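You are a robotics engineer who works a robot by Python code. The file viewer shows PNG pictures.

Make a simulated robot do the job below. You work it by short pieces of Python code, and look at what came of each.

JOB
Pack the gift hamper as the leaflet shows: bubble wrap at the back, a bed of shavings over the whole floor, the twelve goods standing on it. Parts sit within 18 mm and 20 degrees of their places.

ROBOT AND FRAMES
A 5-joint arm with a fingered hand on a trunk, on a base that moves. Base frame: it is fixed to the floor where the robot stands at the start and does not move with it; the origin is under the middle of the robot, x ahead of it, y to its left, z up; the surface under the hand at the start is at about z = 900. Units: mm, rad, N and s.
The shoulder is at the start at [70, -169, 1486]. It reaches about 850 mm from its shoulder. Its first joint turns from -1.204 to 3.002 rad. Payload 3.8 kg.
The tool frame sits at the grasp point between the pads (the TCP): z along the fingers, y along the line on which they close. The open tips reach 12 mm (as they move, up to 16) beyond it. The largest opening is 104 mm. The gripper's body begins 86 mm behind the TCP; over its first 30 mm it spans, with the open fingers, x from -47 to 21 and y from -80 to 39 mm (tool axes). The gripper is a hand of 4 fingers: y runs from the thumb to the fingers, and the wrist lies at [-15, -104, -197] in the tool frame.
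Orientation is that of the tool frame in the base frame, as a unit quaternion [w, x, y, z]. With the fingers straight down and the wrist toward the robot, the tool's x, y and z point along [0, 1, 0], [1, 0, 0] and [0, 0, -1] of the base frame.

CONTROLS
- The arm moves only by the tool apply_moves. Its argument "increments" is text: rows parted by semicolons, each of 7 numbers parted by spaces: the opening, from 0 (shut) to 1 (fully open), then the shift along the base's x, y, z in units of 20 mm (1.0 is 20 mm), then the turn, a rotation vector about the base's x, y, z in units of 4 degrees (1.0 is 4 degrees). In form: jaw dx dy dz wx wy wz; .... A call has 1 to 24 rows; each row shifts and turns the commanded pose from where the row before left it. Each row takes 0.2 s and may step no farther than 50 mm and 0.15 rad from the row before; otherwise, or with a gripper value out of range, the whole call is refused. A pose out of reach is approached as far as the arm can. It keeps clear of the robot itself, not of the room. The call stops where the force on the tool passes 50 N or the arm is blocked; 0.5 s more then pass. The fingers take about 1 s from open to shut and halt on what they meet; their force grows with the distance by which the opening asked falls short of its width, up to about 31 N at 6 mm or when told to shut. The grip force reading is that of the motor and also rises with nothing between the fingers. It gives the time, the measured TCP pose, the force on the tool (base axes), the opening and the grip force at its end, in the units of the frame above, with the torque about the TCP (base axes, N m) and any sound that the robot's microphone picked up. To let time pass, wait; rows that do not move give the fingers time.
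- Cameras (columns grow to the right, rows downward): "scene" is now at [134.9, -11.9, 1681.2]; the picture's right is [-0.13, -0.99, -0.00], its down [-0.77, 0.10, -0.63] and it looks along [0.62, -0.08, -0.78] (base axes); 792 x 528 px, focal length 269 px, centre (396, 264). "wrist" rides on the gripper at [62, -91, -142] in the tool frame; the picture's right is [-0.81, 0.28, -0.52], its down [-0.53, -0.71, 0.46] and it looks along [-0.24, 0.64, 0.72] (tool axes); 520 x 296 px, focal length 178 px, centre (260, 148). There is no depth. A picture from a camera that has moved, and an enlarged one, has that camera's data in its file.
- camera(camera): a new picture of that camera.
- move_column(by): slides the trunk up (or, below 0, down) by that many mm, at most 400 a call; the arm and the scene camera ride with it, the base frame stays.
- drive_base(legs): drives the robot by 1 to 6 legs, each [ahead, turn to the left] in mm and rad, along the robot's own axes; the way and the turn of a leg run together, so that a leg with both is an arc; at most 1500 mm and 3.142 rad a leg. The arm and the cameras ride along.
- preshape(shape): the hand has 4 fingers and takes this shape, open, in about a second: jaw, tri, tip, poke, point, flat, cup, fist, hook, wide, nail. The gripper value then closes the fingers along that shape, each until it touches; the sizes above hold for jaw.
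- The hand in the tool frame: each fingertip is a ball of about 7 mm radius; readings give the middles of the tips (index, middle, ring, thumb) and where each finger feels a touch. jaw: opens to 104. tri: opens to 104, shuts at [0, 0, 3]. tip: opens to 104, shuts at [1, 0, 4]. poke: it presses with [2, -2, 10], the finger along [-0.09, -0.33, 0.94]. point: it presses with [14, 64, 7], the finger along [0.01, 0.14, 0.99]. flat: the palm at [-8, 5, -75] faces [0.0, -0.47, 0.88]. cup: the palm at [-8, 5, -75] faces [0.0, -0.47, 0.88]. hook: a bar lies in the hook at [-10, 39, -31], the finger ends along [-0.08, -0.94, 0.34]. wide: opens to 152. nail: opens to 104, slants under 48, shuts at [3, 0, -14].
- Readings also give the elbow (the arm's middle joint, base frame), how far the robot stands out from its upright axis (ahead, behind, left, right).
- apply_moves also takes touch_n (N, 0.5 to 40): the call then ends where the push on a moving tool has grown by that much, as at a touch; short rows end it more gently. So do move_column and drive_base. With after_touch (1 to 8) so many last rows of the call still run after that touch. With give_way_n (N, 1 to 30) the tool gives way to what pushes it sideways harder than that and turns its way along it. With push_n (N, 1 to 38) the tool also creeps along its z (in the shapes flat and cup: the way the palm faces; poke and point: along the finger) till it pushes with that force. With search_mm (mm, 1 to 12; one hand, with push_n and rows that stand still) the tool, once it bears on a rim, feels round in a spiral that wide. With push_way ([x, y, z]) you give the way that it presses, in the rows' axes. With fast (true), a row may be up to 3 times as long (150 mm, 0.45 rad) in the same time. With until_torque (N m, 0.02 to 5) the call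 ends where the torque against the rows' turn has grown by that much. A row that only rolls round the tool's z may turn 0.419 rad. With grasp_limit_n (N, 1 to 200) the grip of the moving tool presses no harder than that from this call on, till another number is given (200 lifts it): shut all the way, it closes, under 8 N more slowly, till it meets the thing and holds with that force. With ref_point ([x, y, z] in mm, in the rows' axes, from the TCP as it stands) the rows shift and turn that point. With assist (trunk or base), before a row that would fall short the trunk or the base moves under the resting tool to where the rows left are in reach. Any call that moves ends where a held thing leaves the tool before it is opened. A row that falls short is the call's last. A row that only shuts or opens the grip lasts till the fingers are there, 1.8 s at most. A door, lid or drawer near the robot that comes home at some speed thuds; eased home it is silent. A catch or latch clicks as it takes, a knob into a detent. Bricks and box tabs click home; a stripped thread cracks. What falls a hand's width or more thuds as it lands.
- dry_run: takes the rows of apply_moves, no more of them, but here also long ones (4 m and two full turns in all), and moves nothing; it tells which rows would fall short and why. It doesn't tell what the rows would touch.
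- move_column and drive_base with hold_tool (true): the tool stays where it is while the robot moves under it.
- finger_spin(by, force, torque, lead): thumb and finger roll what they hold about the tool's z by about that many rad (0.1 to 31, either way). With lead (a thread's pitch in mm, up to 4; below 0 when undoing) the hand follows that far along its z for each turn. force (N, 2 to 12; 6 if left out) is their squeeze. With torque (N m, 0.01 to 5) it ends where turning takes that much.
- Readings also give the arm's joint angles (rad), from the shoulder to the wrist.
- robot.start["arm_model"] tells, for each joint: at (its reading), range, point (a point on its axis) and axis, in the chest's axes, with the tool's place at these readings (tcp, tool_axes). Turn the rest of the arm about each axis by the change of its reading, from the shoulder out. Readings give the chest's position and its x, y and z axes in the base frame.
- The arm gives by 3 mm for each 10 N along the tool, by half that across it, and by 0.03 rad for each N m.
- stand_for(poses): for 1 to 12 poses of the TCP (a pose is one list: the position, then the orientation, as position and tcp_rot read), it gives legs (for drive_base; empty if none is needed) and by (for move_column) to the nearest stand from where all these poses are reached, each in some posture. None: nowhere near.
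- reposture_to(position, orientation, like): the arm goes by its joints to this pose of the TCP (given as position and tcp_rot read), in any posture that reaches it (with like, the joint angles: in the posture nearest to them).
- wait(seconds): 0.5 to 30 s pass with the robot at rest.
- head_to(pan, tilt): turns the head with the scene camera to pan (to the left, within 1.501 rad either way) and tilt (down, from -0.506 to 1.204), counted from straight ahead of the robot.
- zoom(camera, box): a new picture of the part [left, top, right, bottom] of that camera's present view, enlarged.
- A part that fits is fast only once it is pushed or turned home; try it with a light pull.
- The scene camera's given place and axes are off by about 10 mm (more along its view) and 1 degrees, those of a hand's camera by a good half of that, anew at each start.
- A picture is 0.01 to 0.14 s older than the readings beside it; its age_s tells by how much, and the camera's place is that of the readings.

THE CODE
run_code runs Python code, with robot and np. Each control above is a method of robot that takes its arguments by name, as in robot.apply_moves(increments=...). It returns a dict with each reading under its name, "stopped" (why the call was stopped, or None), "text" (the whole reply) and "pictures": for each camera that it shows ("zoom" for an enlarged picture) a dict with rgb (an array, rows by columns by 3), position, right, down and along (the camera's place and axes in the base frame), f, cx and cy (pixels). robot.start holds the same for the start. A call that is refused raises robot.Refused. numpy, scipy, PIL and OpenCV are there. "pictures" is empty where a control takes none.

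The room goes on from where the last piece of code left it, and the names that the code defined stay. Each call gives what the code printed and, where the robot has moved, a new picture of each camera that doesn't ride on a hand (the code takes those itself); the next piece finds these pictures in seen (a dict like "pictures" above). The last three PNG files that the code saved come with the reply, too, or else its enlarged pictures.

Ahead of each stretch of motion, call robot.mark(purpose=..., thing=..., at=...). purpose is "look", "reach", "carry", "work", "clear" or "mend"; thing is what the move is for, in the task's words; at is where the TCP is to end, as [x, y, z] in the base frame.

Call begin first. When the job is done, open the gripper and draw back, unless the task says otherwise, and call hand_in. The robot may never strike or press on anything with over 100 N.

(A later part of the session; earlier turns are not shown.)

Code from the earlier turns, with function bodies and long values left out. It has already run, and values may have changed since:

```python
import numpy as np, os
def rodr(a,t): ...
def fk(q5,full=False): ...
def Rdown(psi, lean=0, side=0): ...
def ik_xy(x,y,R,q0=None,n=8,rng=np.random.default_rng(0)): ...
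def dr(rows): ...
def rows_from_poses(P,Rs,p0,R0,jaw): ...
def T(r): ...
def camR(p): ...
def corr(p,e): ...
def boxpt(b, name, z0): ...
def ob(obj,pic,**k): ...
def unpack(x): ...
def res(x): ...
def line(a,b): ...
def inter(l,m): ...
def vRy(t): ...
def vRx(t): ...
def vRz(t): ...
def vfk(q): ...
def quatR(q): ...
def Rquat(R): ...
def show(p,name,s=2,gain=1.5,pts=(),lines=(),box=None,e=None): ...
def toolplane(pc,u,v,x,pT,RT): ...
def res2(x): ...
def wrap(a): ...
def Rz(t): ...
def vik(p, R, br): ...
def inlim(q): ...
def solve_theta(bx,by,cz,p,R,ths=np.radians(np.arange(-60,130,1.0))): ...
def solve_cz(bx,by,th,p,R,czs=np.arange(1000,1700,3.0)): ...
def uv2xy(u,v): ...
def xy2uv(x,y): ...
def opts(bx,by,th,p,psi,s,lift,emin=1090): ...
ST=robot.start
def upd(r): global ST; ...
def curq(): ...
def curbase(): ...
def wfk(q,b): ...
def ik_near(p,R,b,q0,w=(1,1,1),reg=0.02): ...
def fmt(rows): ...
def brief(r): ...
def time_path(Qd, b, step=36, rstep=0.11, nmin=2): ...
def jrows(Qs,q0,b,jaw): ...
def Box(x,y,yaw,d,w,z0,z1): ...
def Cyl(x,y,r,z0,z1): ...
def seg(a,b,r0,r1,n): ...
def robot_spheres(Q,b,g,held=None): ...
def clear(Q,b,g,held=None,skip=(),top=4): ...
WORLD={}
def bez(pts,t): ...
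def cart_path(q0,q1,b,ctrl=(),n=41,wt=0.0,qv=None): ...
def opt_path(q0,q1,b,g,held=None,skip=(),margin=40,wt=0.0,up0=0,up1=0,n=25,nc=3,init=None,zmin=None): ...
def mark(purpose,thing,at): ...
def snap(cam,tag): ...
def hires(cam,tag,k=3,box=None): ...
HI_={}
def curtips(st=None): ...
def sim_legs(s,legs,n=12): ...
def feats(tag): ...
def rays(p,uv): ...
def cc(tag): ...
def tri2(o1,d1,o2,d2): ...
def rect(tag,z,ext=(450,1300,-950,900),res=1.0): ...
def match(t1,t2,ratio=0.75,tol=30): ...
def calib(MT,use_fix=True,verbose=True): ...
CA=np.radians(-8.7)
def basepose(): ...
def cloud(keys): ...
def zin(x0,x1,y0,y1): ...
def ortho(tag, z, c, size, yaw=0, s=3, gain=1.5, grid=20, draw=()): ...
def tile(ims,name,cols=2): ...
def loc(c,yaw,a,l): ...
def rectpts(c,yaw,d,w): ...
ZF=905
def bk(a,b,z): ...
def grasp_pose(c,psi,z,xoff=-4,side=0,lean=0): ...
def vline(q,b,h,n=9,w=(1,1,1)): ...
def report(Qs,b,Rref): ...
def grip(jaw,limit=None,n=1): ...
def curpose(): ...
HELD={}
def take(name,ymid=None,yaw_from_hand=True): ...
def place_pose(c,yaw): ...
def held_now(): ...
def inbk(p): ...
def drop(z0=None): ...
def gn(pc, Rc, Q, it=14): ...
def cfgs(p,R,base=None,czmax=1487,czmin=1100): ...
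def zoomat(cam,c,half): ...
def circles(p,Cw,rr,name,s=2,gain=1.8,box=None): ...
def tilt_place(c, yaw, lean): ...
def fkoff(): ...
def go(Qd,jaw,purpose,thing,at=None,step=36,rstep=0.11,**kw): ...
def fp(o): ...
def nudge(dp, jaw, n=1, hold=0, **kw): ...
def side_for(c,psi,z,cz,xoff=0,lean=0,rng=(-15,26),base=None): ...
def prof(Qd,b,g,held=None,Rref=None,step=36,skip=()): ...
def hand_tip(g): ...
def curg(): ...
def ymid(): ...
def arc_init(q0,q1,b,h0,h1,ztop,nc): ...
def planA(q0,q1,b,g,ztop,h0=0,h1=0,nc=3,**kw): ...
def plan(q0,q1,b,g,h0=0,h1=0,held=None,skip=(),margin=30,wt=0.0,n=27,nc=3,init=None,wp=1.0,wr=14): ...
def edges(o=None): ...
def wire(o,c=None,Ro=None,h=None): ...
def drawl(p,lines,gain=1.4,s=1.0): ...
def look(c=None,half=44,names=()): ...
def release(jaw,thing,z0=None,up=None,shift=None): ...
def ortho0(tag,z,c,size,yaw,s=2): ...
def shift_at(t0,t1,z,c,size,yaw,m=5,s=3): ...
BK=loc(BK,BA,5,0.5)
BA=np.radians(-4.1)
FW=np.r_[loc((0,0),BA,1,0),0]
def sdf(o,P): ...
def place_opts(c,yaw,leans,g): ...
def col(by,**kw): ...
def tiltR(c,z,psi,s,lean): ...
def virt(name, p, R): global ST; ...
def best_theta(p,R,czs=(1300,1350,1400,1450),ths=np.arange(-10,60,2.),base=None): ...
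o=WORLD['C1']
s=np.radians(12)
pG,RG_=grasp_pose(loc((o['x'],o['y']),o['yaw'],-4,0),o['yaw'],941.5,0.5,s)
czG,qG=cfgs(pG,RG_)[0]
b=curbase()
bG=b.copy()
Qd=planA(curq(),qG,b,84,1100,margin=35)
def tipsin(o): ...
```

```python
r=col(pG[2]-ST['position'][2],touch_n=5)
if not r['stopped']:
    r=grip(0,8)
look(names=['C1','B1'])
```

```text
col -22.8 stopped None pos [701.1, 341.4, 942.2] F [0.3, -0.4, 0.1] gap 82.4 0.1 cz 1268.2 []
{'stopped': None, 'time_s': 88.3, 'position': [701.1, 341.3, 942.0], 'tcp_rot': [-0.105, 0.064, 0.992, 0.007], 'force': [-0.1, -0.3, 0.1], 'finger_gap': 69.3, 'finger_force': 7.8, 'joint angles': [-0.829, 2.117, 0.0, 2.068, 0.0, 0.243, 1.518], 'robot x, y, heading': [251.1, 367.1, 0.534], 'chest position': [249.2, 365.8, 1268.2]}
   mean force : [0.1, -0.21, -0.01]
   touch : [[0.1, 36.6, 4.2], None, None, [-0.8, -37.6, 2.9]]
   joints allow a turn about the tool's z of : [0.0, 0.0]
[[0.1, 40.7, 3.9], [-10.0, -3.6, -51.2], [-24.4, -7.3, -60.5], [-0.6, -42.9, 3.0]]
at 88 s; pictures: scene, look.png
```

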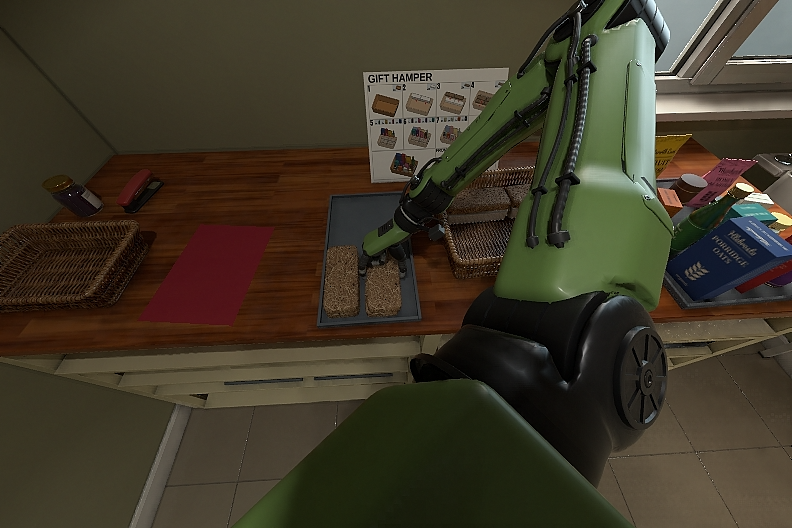

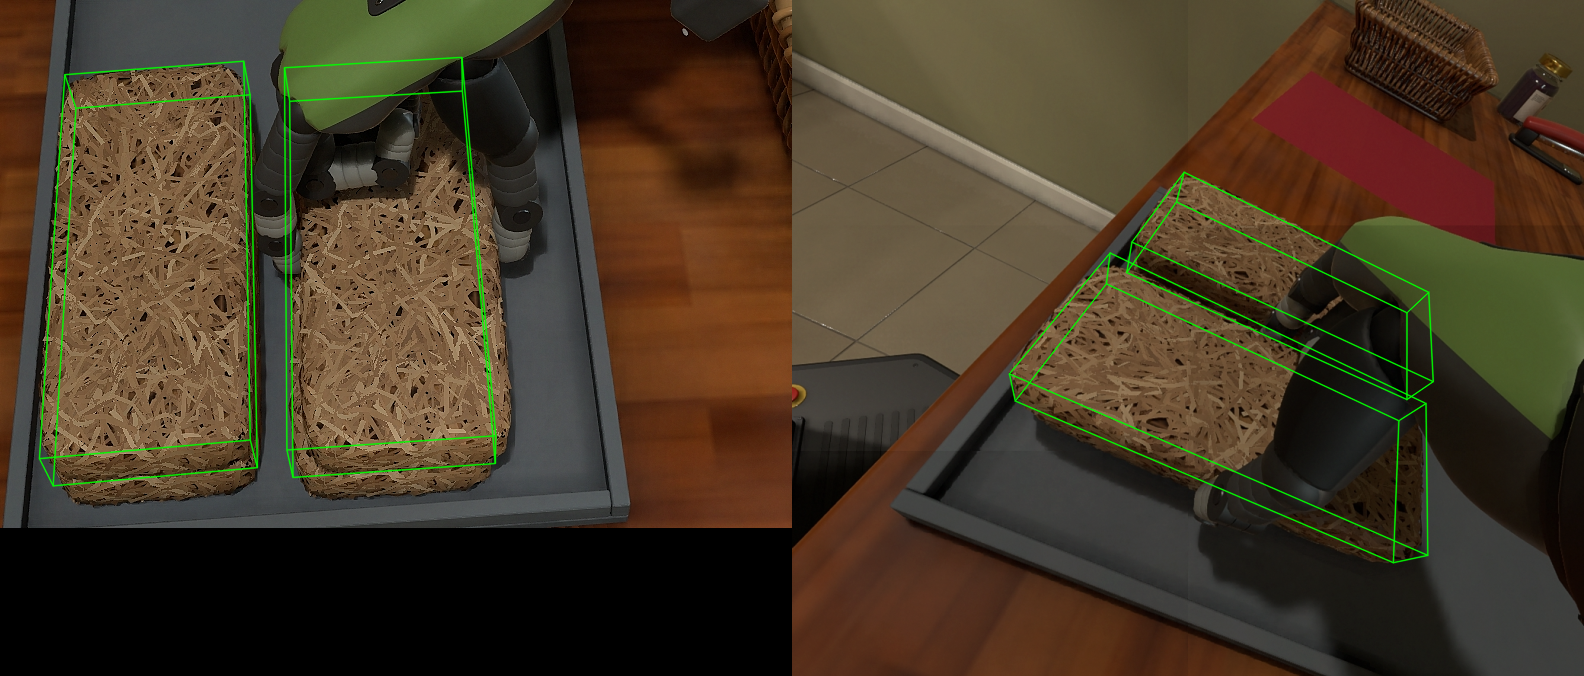

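```python
take('C1',ymid()); g=curg()
pp,RR=tilt_place(bk(90,-8,ZF),BA,np.radians(13)); mark('carry','shavings',pp)
col(1486-curbase()[2]); b=curbase()
cz,qP=cfgs(pp,RR)[0]; bP=b.copy(); bP[2]=cz; print(cz,qP,clear(qP,bP,g,HELD['S'],top=4))
Qd=planA(curq(),qP,b,g,1080,h1=40,held=HELD['S'],wt=0.5,margin=22); prof(Qd,b,g,HELD['S'])
```

```text
held C1 bottom centre in tool [-3.12 -0.51 16.72]
col 217.8 stopped None pos [703.0, 341.3, 1157.8] F [-0.6, -0.2, -0.1] gap 69.2 8.7 cz 1481.2 [('touch', [[0.4, 35.6, 4.1], None, None, [0.5, -37.6, 2.8]])]
1458.2863548724333 [-0.5   0.98  0.59  0.62  1.46] [(3.6, 'counter', 0, 58), (7.2, 'bw2', 0, 10), (8.4, 'A1', 0, 9), (9.9, 'basket', 0, 58)]
[ 709.  326. 1144.] [-7. 11. 84.] elb 1563 157.2 basket 58
[ 723.  300. 1124.] [-5. 12. 80.] elb 1540 122.1 basket 58
[ 736.  272. 1107.] [-4. 11. 76.] elb 1521 90.5 basket 58
[ 747.  242. 1091.] [-3. 11. 71.] elb 1503 67.6 basket 58
[ 757.  211. 1077.] [-2. 11. 66.] elb 1487 54.5 basket 58
[ 765.  179. 1065.] [-1. 11. 61.] elb 1473 44.7 basket 64
[ 771.  145. 1055.] [-0. 11. 56.] elb 1460 38.0 basket 65
[ 776.  111. 1046.] [ 0. 10. 51.] elb 1447 33.5 basket 67
[ 780.   77. 1039.] [ 1. 10. 47.] elb 1434 30.8 basket 69
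[ 782.   42. 1033.] [ 2.  9. 42.] elb 1422 29.5 basket 69
[ 783.    7. 1028.] [ 2.  8. 36.] elb 1408 34.9 basket 63
[ 783.  -28. 1024.] [ 2.  7. 31.] elb 1394 38.7 A1 70
[ 782.  -60. 1019.] [ 3.  6. 24.] elb 1380 35.9 A1 64
[ 781.  -87. 1014.] [ 3.  5. 18.] elb 1367 31.3 A1 64
[ 780. -110. 1009.] [ 4.  4. 12.] elb 1355 25.7 A1 64
[ 779. -128. 1000.] [4. 3. 6.] elb 1342 19.1 basket 58
[ 779. -132.  969.] [2. 1. 2.] elb 1316 9.9 A1 10
[ 779. -132.  953.] [ 0.  0. -0.] elb 1302 7.4 A1 10
at 91 s; pictures: scene
```

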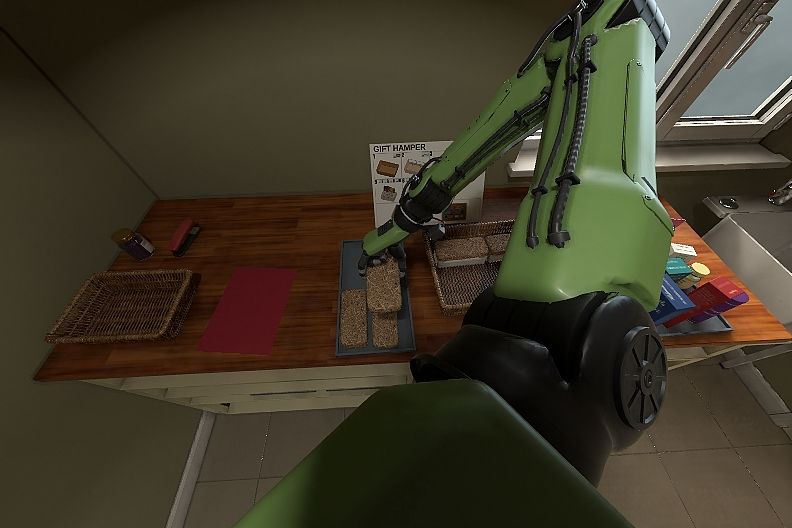

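```python
go(Qd,0,'carry','shavings',pp,step=32); look(names=['A1','bw2'])
```

```text
go 20 rows; stopped None pos [ 779.3 -131.3  955.6] err [0.5  0.25 2.69] rot err [-0.03  0.04  0.17] F [-0.5, 0.2, -0.2] gap 68.7 8.2 cz 1482.2 [('touch', [[0.5, 35.4, 3.9], None, None, [-0.1, -38.3, 3.6]])]
held at [89.71 -8.48] 938.9208059222987 yaw 0.18041446986166107 tilt 12.962384795539517
at 96 s; pictures: scene, look.png
```

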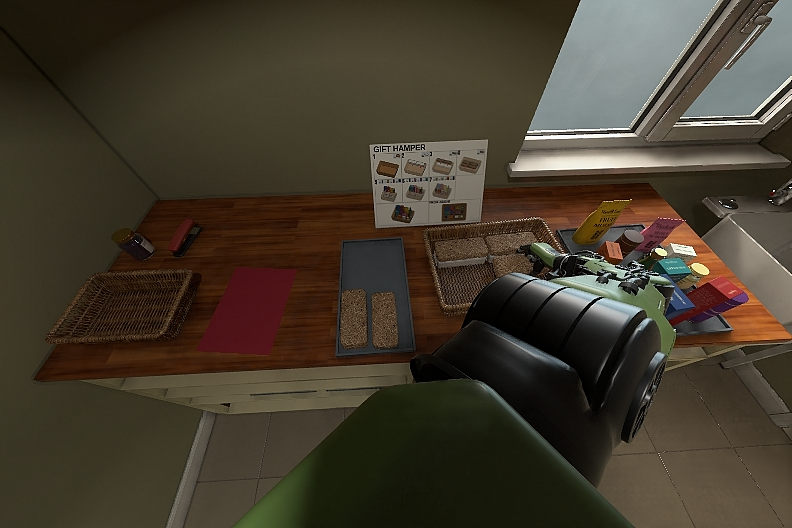

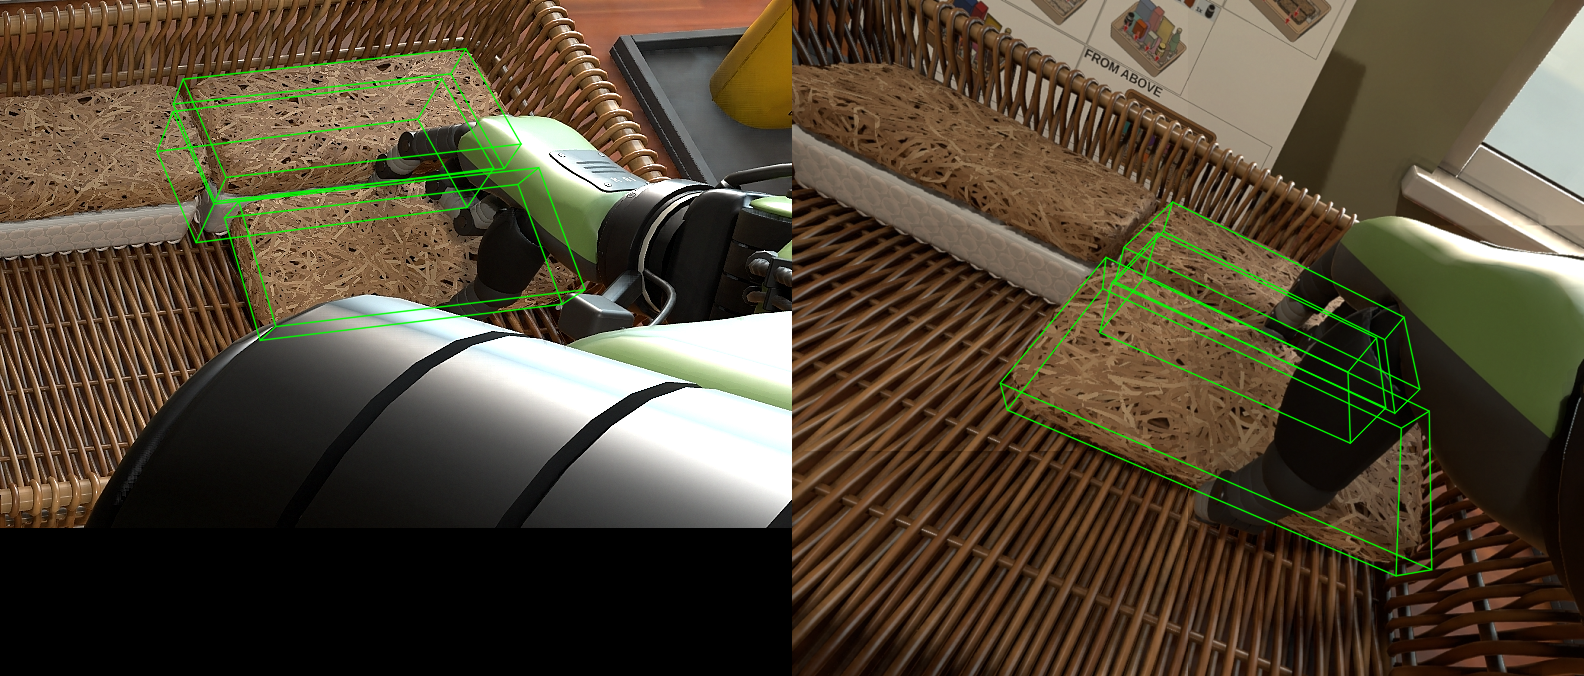

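```python
r=col(pp[2]-ST['position'][2]-1,touch_n=4); print(held_now())
mark('work','shavings',np.array(ST['position'])+4*FW); drop(ZF)
r=upd(robot.apply_moves(increments=fmt([[0.745,0,0,0,0,0,0]]))); print(r['fingertips'],r.get('touch'),r['force']); look(names=['C1'])
print([np.r_[inbk(t),t[2]] for t in (curtips()[0],curtips()[3])])
```

```text
col -26.6 stopped the force on the tool changed by as much as was asked; the commanded pose is now the measured one pos [780.4, -131.6, 931.3] F [-1.2, 0.0, 0.8] gap 68.1 8.6 cz 1456.5 [('touch', [[0.1, 35.9, 4.1], None, None, [-0.3, -38.3, 4.2]])]
(array([ 783.65, -131.38,  914.6 ]), np.float64(-0.06778306152710288), np.float64(12.642358060894903))
set C1 [89.94 -7.45] 914.6023732999986 0.2163166520214196 tilt 12.642358060894903
[[0.9, 44.6, 4.0], [-9.0, -2.1, -59.4], [-25.1, -3.5, -65.4], [1.6, -47.1, 3.1]] [None, None, None, [-5.0, -52.7, 11.2]] [0.8, -0.6, 2.3]
[array([ 88.23,  33.22, 938.45]), array([ 88.07, -56.47, 919.34])]
at 99 s; pictures: scene, look.png
```

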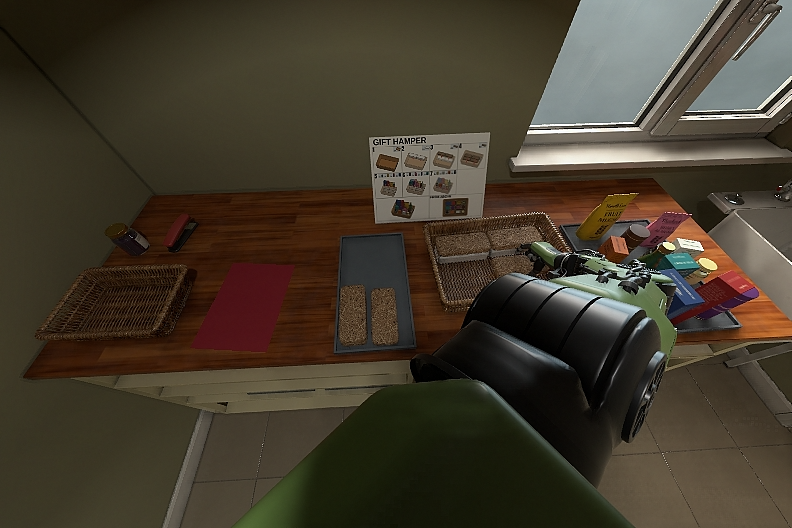

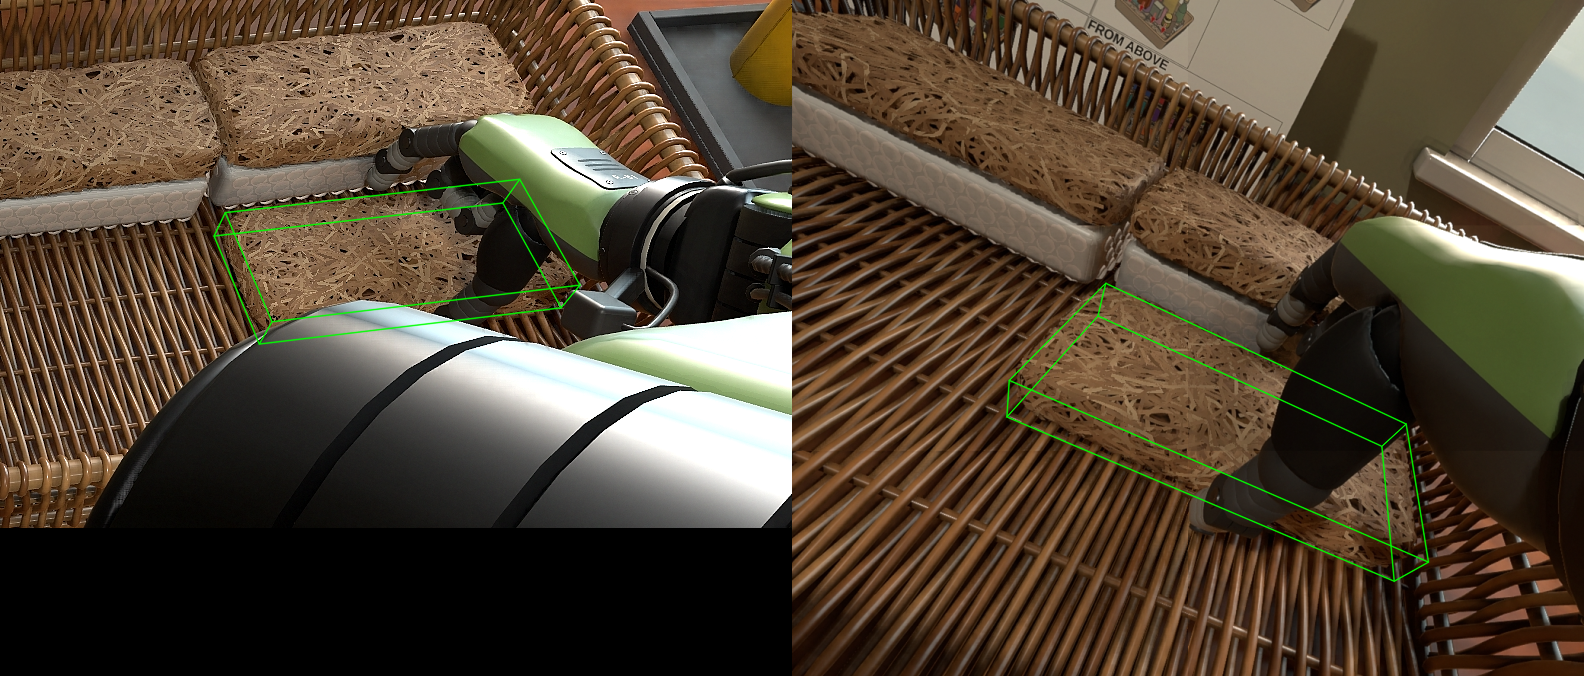

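```python
r=nudge(6*FW+[0,0,2.5],0.615,3,1); print([np.r_[inbk(t),t[2]] for t in (curtips()[0],curtips()[3])])
c=bk(90,0,0); ZF=907; WORLD['C1'].update(x=c[0],y=c[1],z0=ZF,z1=ZF+22)
look(names=['C1'])
```

```text
nudge stopped None moved [ 5.51 -0.23  1.66] rot [-0.31 -0.08 -0.22] F [-0.5, -0.1, 0.5] gap 64.4 [[-0.3, 36.2, 3.4], [-8.9, -3.9, -53.2], [-25.3, -7.1, -61.0], [0.5, -41.5, 2.3]] [('touch', [[-3.5, 37.8, 10.8], None, None, [1.1, -36.2, 5.0]])]
[array([ 90.84,  31.14, 938.08]), array([ 90.35, -44.88, 921.94])]
at 101 s; pictures: scene, look.png
```

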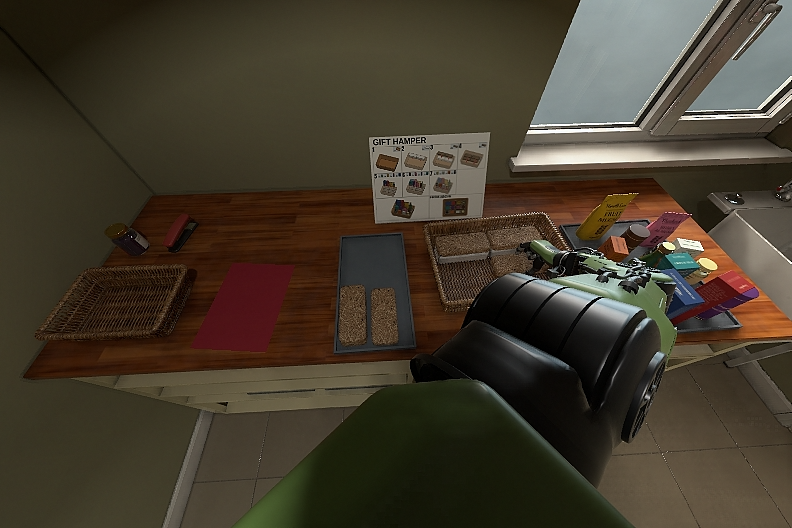

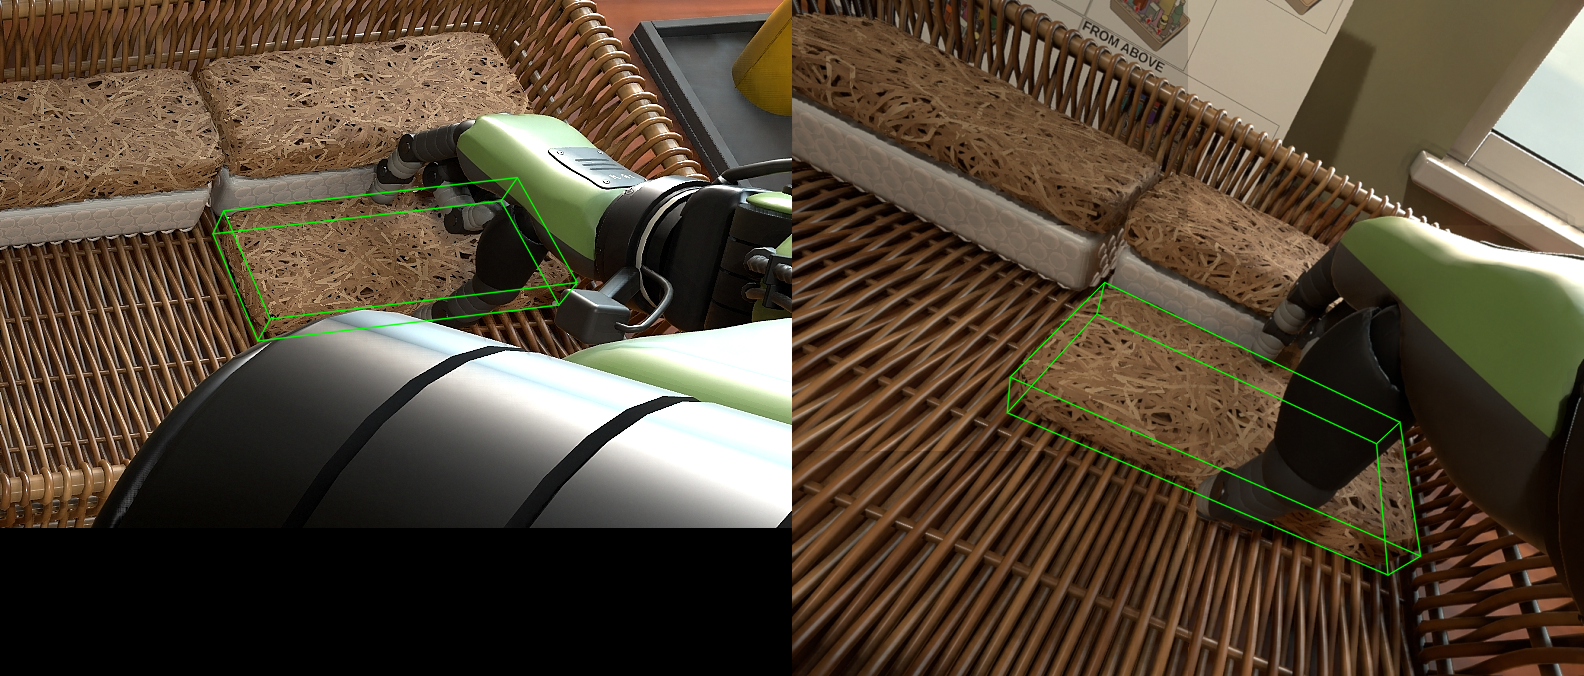

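```python
c=bk(90,-1.5,0); WORLD['C1'].update(x=c[0],y=c[1])
for k in ('bw1','bw2'): WORLD[k].update(z0=ZF,z1=ZF+37)
for k in ('A1','A2'): WORLD[k].update(z0=ZF+37,z1=ZF+59)
mark('clear','shavings',np.array(ST['position'])+[0,0,30]); col(1486-curbase()[2])
o=WORLD['B1']; s=np.radians(9); bb=basepose(); bN=np.array([bb[0],bb[1],np.radians(38)])
pG,RG_=grasp_pose((o['x'],o['y']),o['yaw'],941.5,0.5,s); czG,qG=cfgs(pG,RG_,bN)[0]; print(czG,qG)
print(clear(qG,np.array([bN[0],bN[1],czG,bN[2]]),(52,52),top=4))
b=curbase(); g=curg(); Qd=planA(curq(),qG,b,g,1100,h0=40,margin=30); prof(Qd,b,g)
```

```text
col 29.5 stopped None pos [786.6, -131.7, 961.1] F [0.0, 0.3, -0.3] gap 63.1 2.4 cz 1484.8 [('touch', [[-3.5, 38.2, 11.7], None, None, [-0.4, -36.5, 4.1]])]
1221.0187665916494 [-0.7   2.21  2.13  0.15  1.71]
[(4.1, 'B1', 0, 35), (7.0, 'C2', 0, 33), (13.3, 'B2', 0, 10), (29.7, 'counter', 0, 10)]
[ 785. -133.  985.] [ 11.  -6. -78.] elb 1330 7.0 A1 10
[ 786. -123. 1007.] [ 12.  -3. -73.] elb 1351 24.0 A1 10
[ 789. -100. 1012.] [ 11.  -3. -67.] elb 1363 40.0 A1 10
[ 792.  -72. 1017.] [ 10.  -2. -61.] elb 1376 44.4 A1 10
[ 795.  -38. 1022.] [  9.  -0. -55.] elb 1391 48.7 A1 10
[ 797.   -4. 1027.] [  9.   1. -50.] elb 1405 53.1 A2 10
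[ 798.   31. 1034.] [  8.   2. -45.] elb 1418 58.5 A2 10
[ 799.   65. 1041.] [  7.   2. -41.] elb 1431 64.8 A2 10
[ 799.   99. 1049.] [  7.   3. -37.] elb 1444 50.1 basket 10
[ 797.  133. 1058.] [  6.   3. -33.] elb 1457 47.8 basket 10
[ 794.  166. 1069.] [  6.   3. -28.] elb 1471 53.9 basket 10
[ 789.  198. 1082.] [  5.   3. -24.] elb 1485 62.1 basket 33
[ 783.  230. 1096.] [  5.   3. -20.] elb 1500 73.9 basket 33
[ 775.  260. 1112.] [  4.   3. -16.] elb 1517 91.0 basket 33
[ 765.  289. 1130.] [  4.   3. -12.] elb 1536 115.4 basket 33
[ 754.  316. 1150.] [ 3.  3. -8.] elb 1557 143.7 basket 33
[ 742.  341. 1171.] [ 2.  2. -5.] elb 1581 174.1 basket 33
[ 729.  363. 1194.] [ 1.  1. -1.] elb 1608 205.4 basket 33
[ 722.  372. 1205.] [-0.  0. -0.] elb 1621 232.3 basket 33
at 102 s; pictures: scene
```

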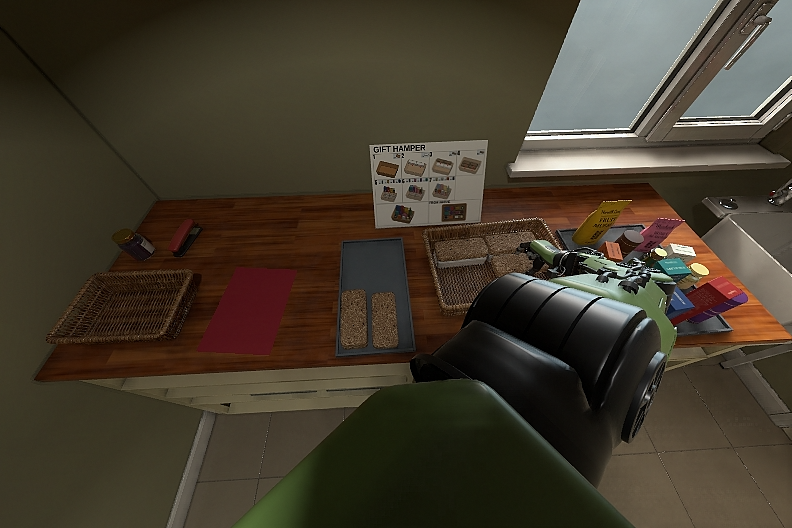

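```python
look(names=['C1']); print(ST['fingertips'])
```

```text
[[-0.3, 36.2, 3.4], [-9.1, -3.2, -56.4], [-25.3, -4.8, -63.1], [-0.2, -41.8, 3.1]]
at 102 s; pictures: look.png
```

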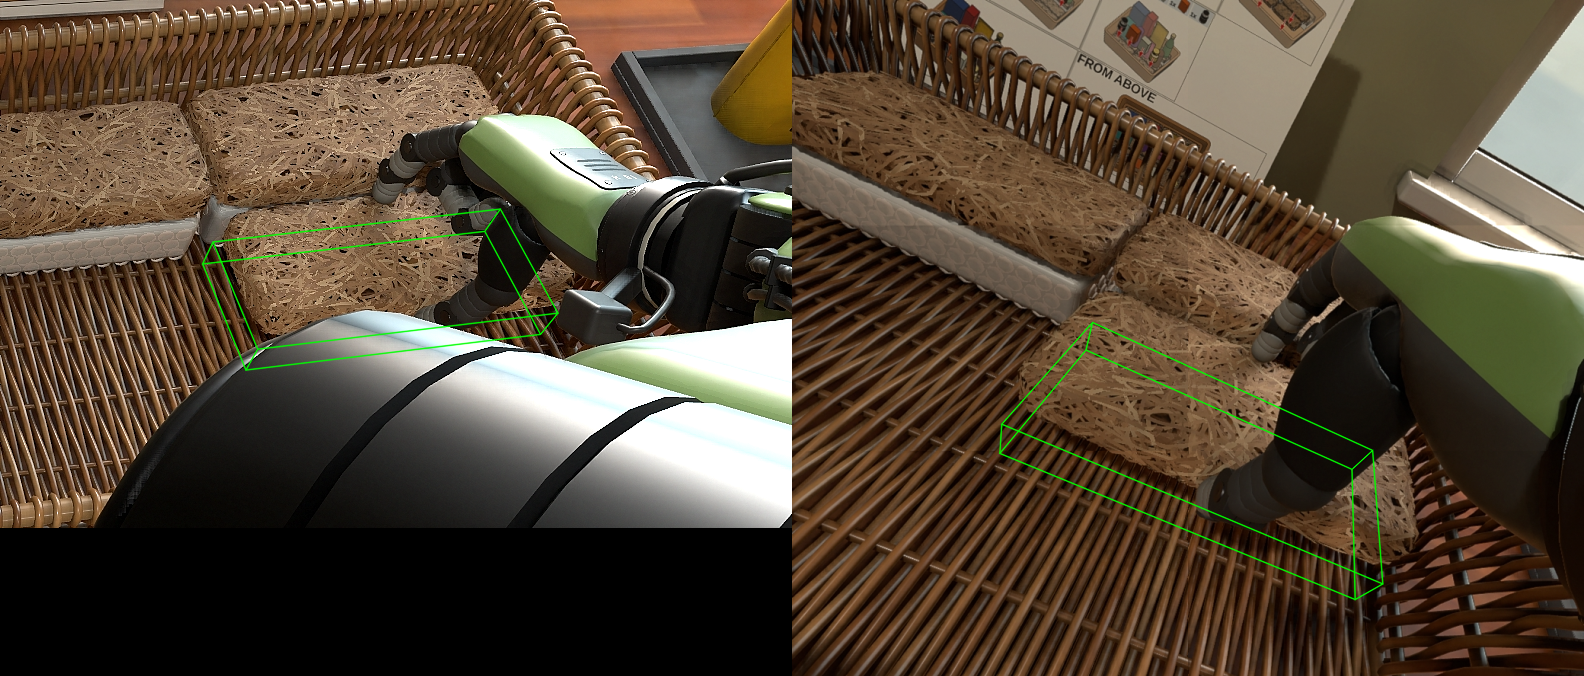

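```python
mark('mend','shavings',np.array(ST['position'])-[0,0,28])
col(-27.5)
r=upd(robot.apply_moves(increments=fmt([[0.70,0,0,0,0,0,0]]))); print(r['fingertips'],r.get('touch'),r['force'])
mark('clear','shavings',np.array(ST['position'])+[0,0,28]); col(1486-curbase()[2]); look(names=['C1'])
```

```text
col -27.5 stopped None pos [785.7, -131.7, 934.1] F [-0.5, 0.6, -0.9] gap 63.8 0.6 cz 1458.4 [('touch', [[-4.0, 38.0, 10.3], None, None, [0.3, -34.9, 4.6]])]
[[0.1, 42.8, 3.5], [-9.5, -4.5, -48.8], [-24.7, -7.4, -57.1], [0.1, -44.4, 2.8]] None [-0.4, 0.0, 0.0]
col 27.6 stopped None pos [785.9, -132.2, 960.6] F [0.5, 1.0, 0.6] gap 71.9 0.0 cz 1485.1 []
at 105 s; pictures: scene, look.png
```

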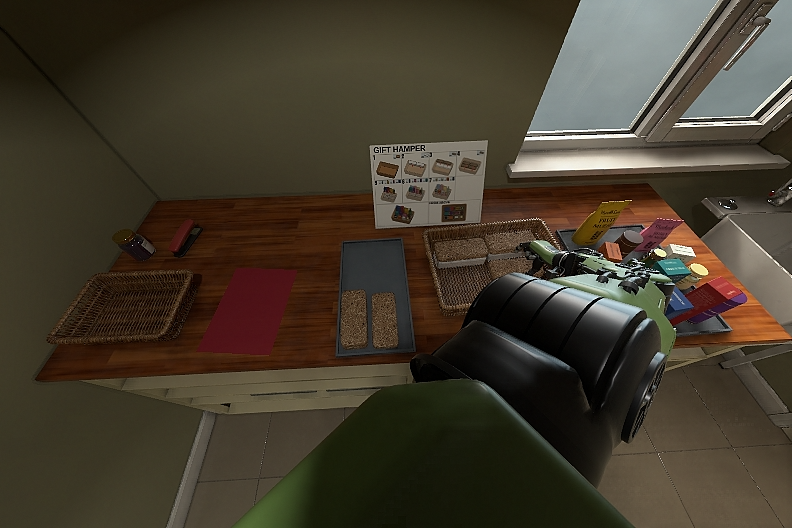

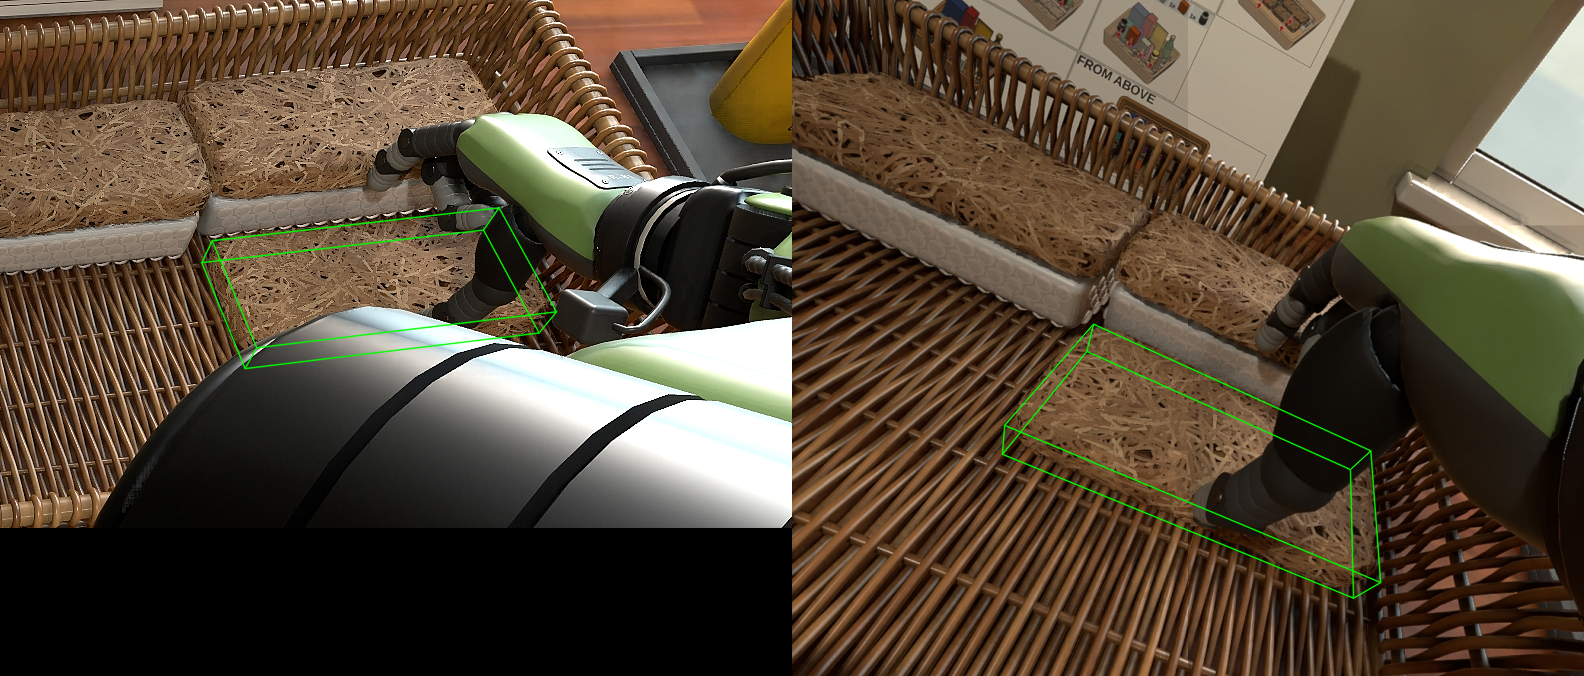

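```python
b=curbase(); g=curg(); Qd=planA(curq(),qG,b,g,1100,h0=30,margin=30); print(clear(Qd[6:],b,g,top=2))
go(Qd,lambda n: np.interp(np.arange(n),[2,8],[0.70,0.87]),'reach','shavings',pG)
def turn(to): 
    r=upd(robot.drive_base(legs=[[0,float(wrap(to-basepose()[2]))]])); print('turn',r['stopped'],basepose()[:2],np.degrees(basepose()[2]),r['position']); return r
turn(bN[2]); print(np.array(ST['position'])-pG)
HI_['t']=zoomat('scene',[710,370,940],50); c0=(700,365)
tile([ortho('t',947,c0,(240,240),CA,s=3.2,draw=[fp(WORLD['B1'])]),ortho('t',925,c0,(240,240),CA,s=3.2,draw=[fp(WORLD['C2'])])],'a.png',2)
```

```text
[(16.4, 'A1', 0, 10), (37.0, 'C1', 0, 33)]
go 19 rows; stopped None pos [ 723.   372.1 1205.8] err [-0.8  -0.35  0.22] rot err [ 0.21  0.1  -0.08] F [1.1, -0.2, 0.0] gap 89.1 0.1 cz 1485.0 []
turn None [248.6 364.6] 37.93227338101884 [718.0, 432.4, 1206.3]
[  0.82  -1.11 264.8 ]
at 111 s; pictures: scene, a.png
```

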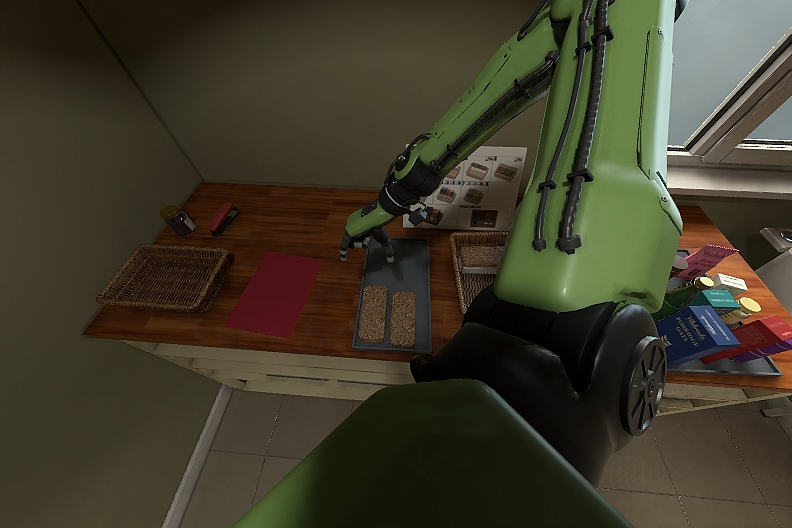

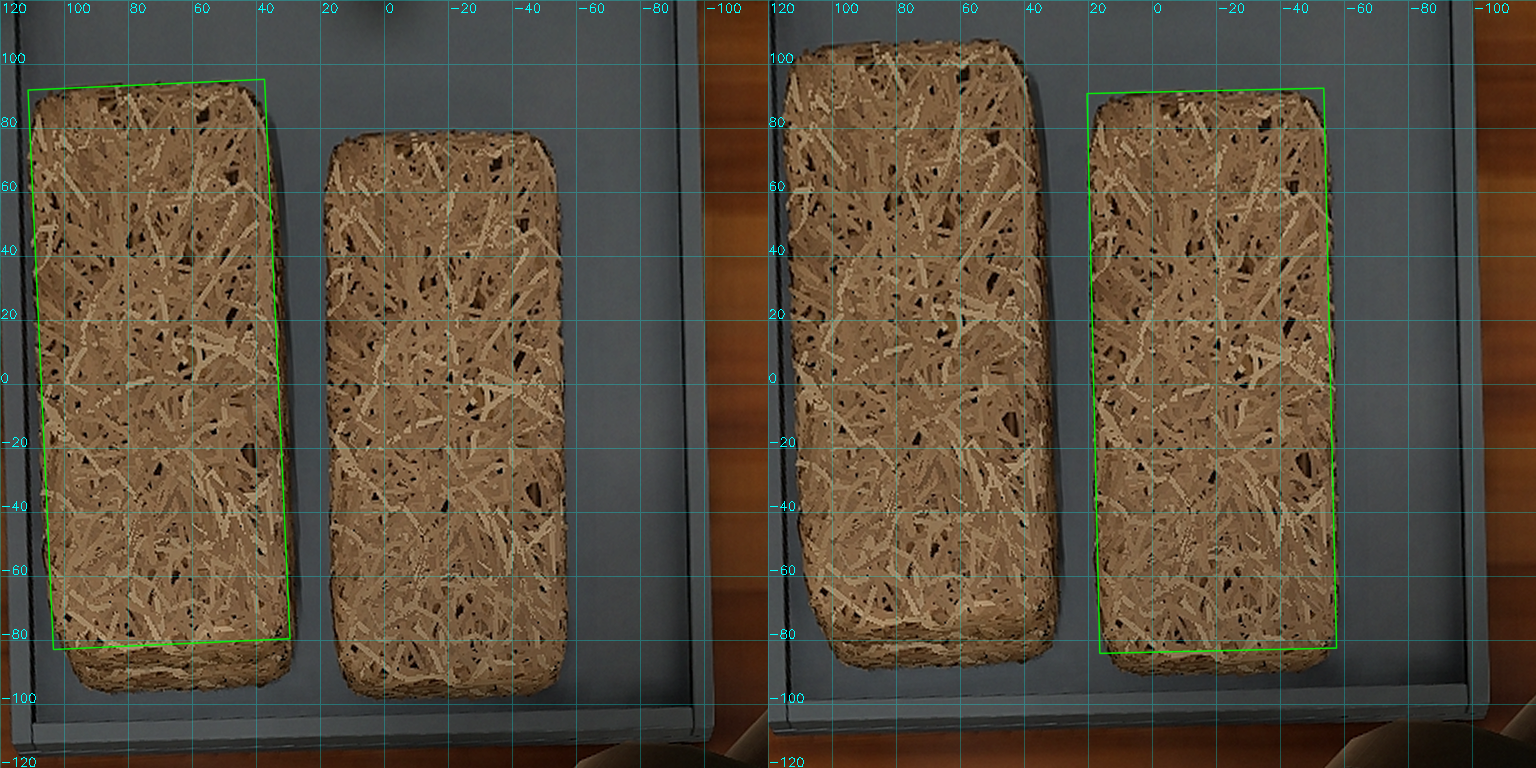

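```python
r=col(pG[2]-ST['position'][2]-0.5)
if abs(ST['position'][2]-pG[2])<3.5: r=grip(0,8)
look(names=['B1'])
```

```text
col -265.3 stopped None pos [718.0, 432.9, 942.4] F [0.5, 0.1, -0.3] gap 89.1 0.0 cz 1222.3 []
{'stopped': None, 'time_s': 116.2, 'position': [718.0, 432.6, 941.9], 'tcp_rot': [-0.078, 0.054, 0.995, 0.007], 'force': [-0.6, -0.3, -0.1], 'finger_gap': 67.9, 'finger_force': 7.8, 'joint angles': [-0.705, 2.206, 0.0, 2.128, 0.0, 0.147, 1.705], 'robot x, y, heading': [251.1, 365.6, 0.657], 'chest position': [250.2, 365.0, 1222.3]}
   mean force : [0.05, -0.01, -0.23]
   touch : [[0.1, 36.2, 3.6], None, None, [-0.3, -37.5, 3.3]]
   joints allow a turn about the tool's z of : [0.0, 0.0]
[[0.0, 41.9, 4.0], [-9.2, -3.7, -52.7], [-24.5, -7.1, -60.3], [-0.3, -43.0, 3.4]]
at 116 s; pictures: scene, look.png
```

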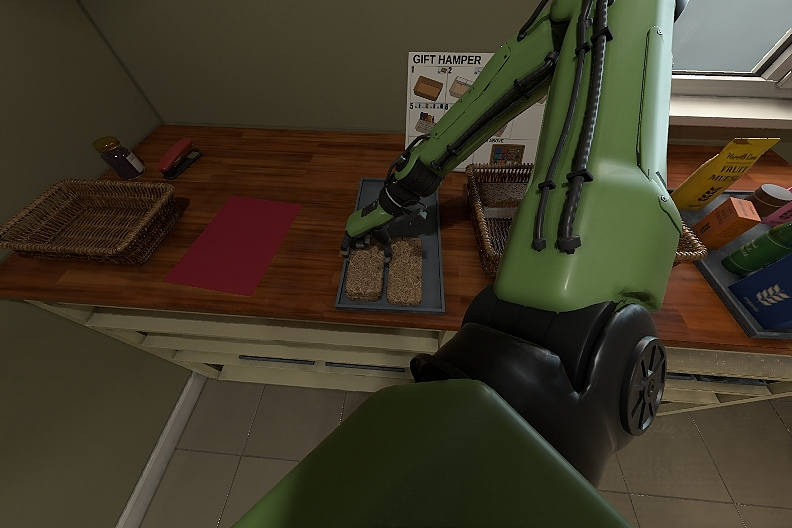

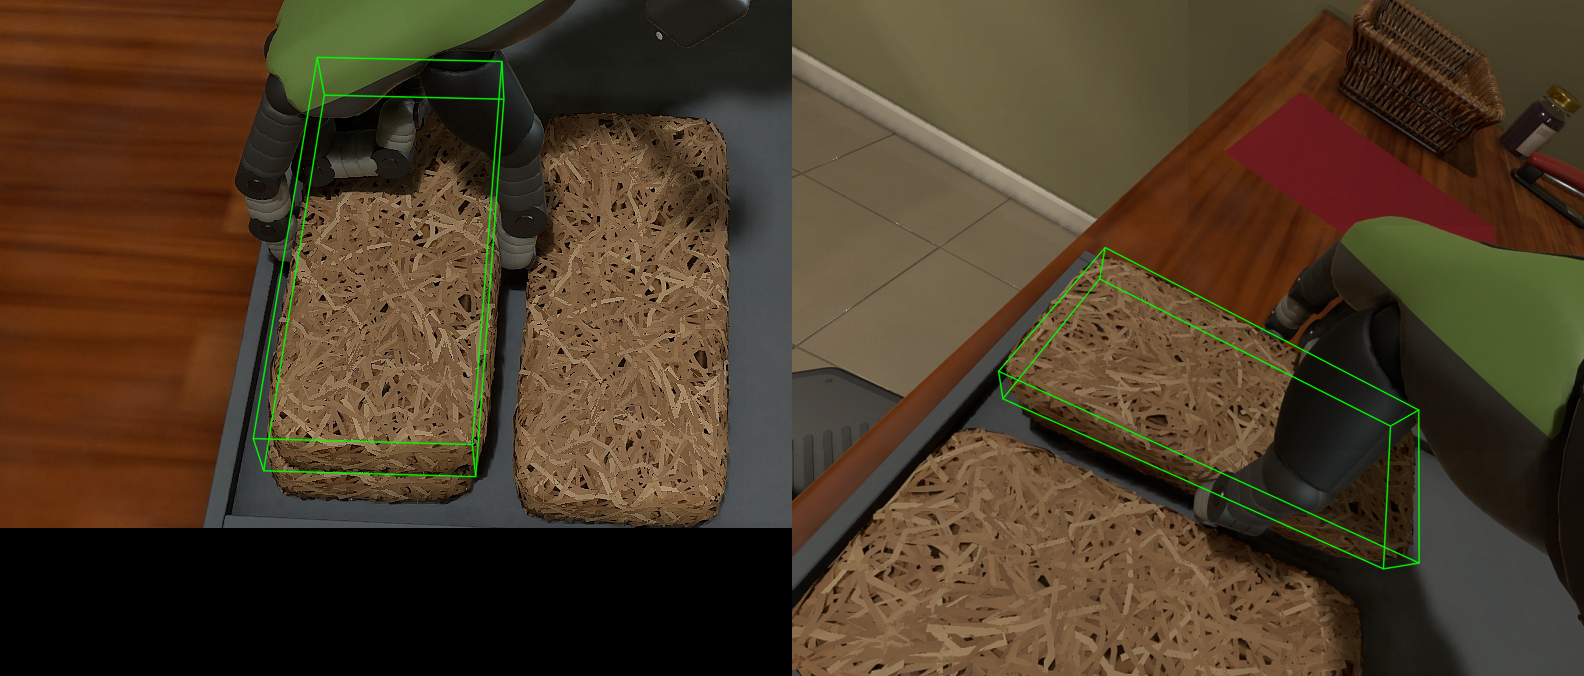

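```python
take('B1',ymid()); g=curg()
pp,RR=tilt_place(bk(-91,-8.5,ZF),BA,np.radians(18)); print([(t,round(c)) for t,c,q in best_theta(pp,RR,ths=np.arange(14,24,1.))])
mark('carry','shavings',pp); col(1480-curbase()[2]); turn(np.radians(18))
HI_['t']=zoomat('scene',bk(0,30,940),50); HW=hires('wrist','w',3); show(HW,'w.png',0.8,1.2)
tile([ortho('t',z,bk(0,20,0),(290,460),BA,s=1.7,draw=[fp(WORLD[k]) for k in ks]+ex) for z,ks,ex in ((966,['A1','A2'],[]),(930,['C1'],[]),(910,['bw1','bw2'],[]),(995,[],[rectpts(BK,BA,312,440),rectpts(BK,BA,282,410)]))],'b.png',2)
```

```text
held B1 bottom centre in tool [-1.24 -0.74 16.91]
[(np.float64(14.0), 1333), (np.float64(15.0), 1356), (np.float64(16.0), 1382), (np.float64(17.0), 1410), (np.float64(18.0), 1441), (np.float64(19.0), 1471)]
col 257.7 stopped None pos [718.4, 433.1, 1197.8] F [-0.3, -1.0, 0.2] gap 67.9 7.4 cz 1477.5 [('touch', [[0.3, 35.8, 3.7], None, None, [0.5, -38.0, 2.8]])]
turn None [248.3 364.2] 17.715641102366376 [710.8, 264.8, 1198.9]
at 121 s; pictures: scene, w.png, b.png
```

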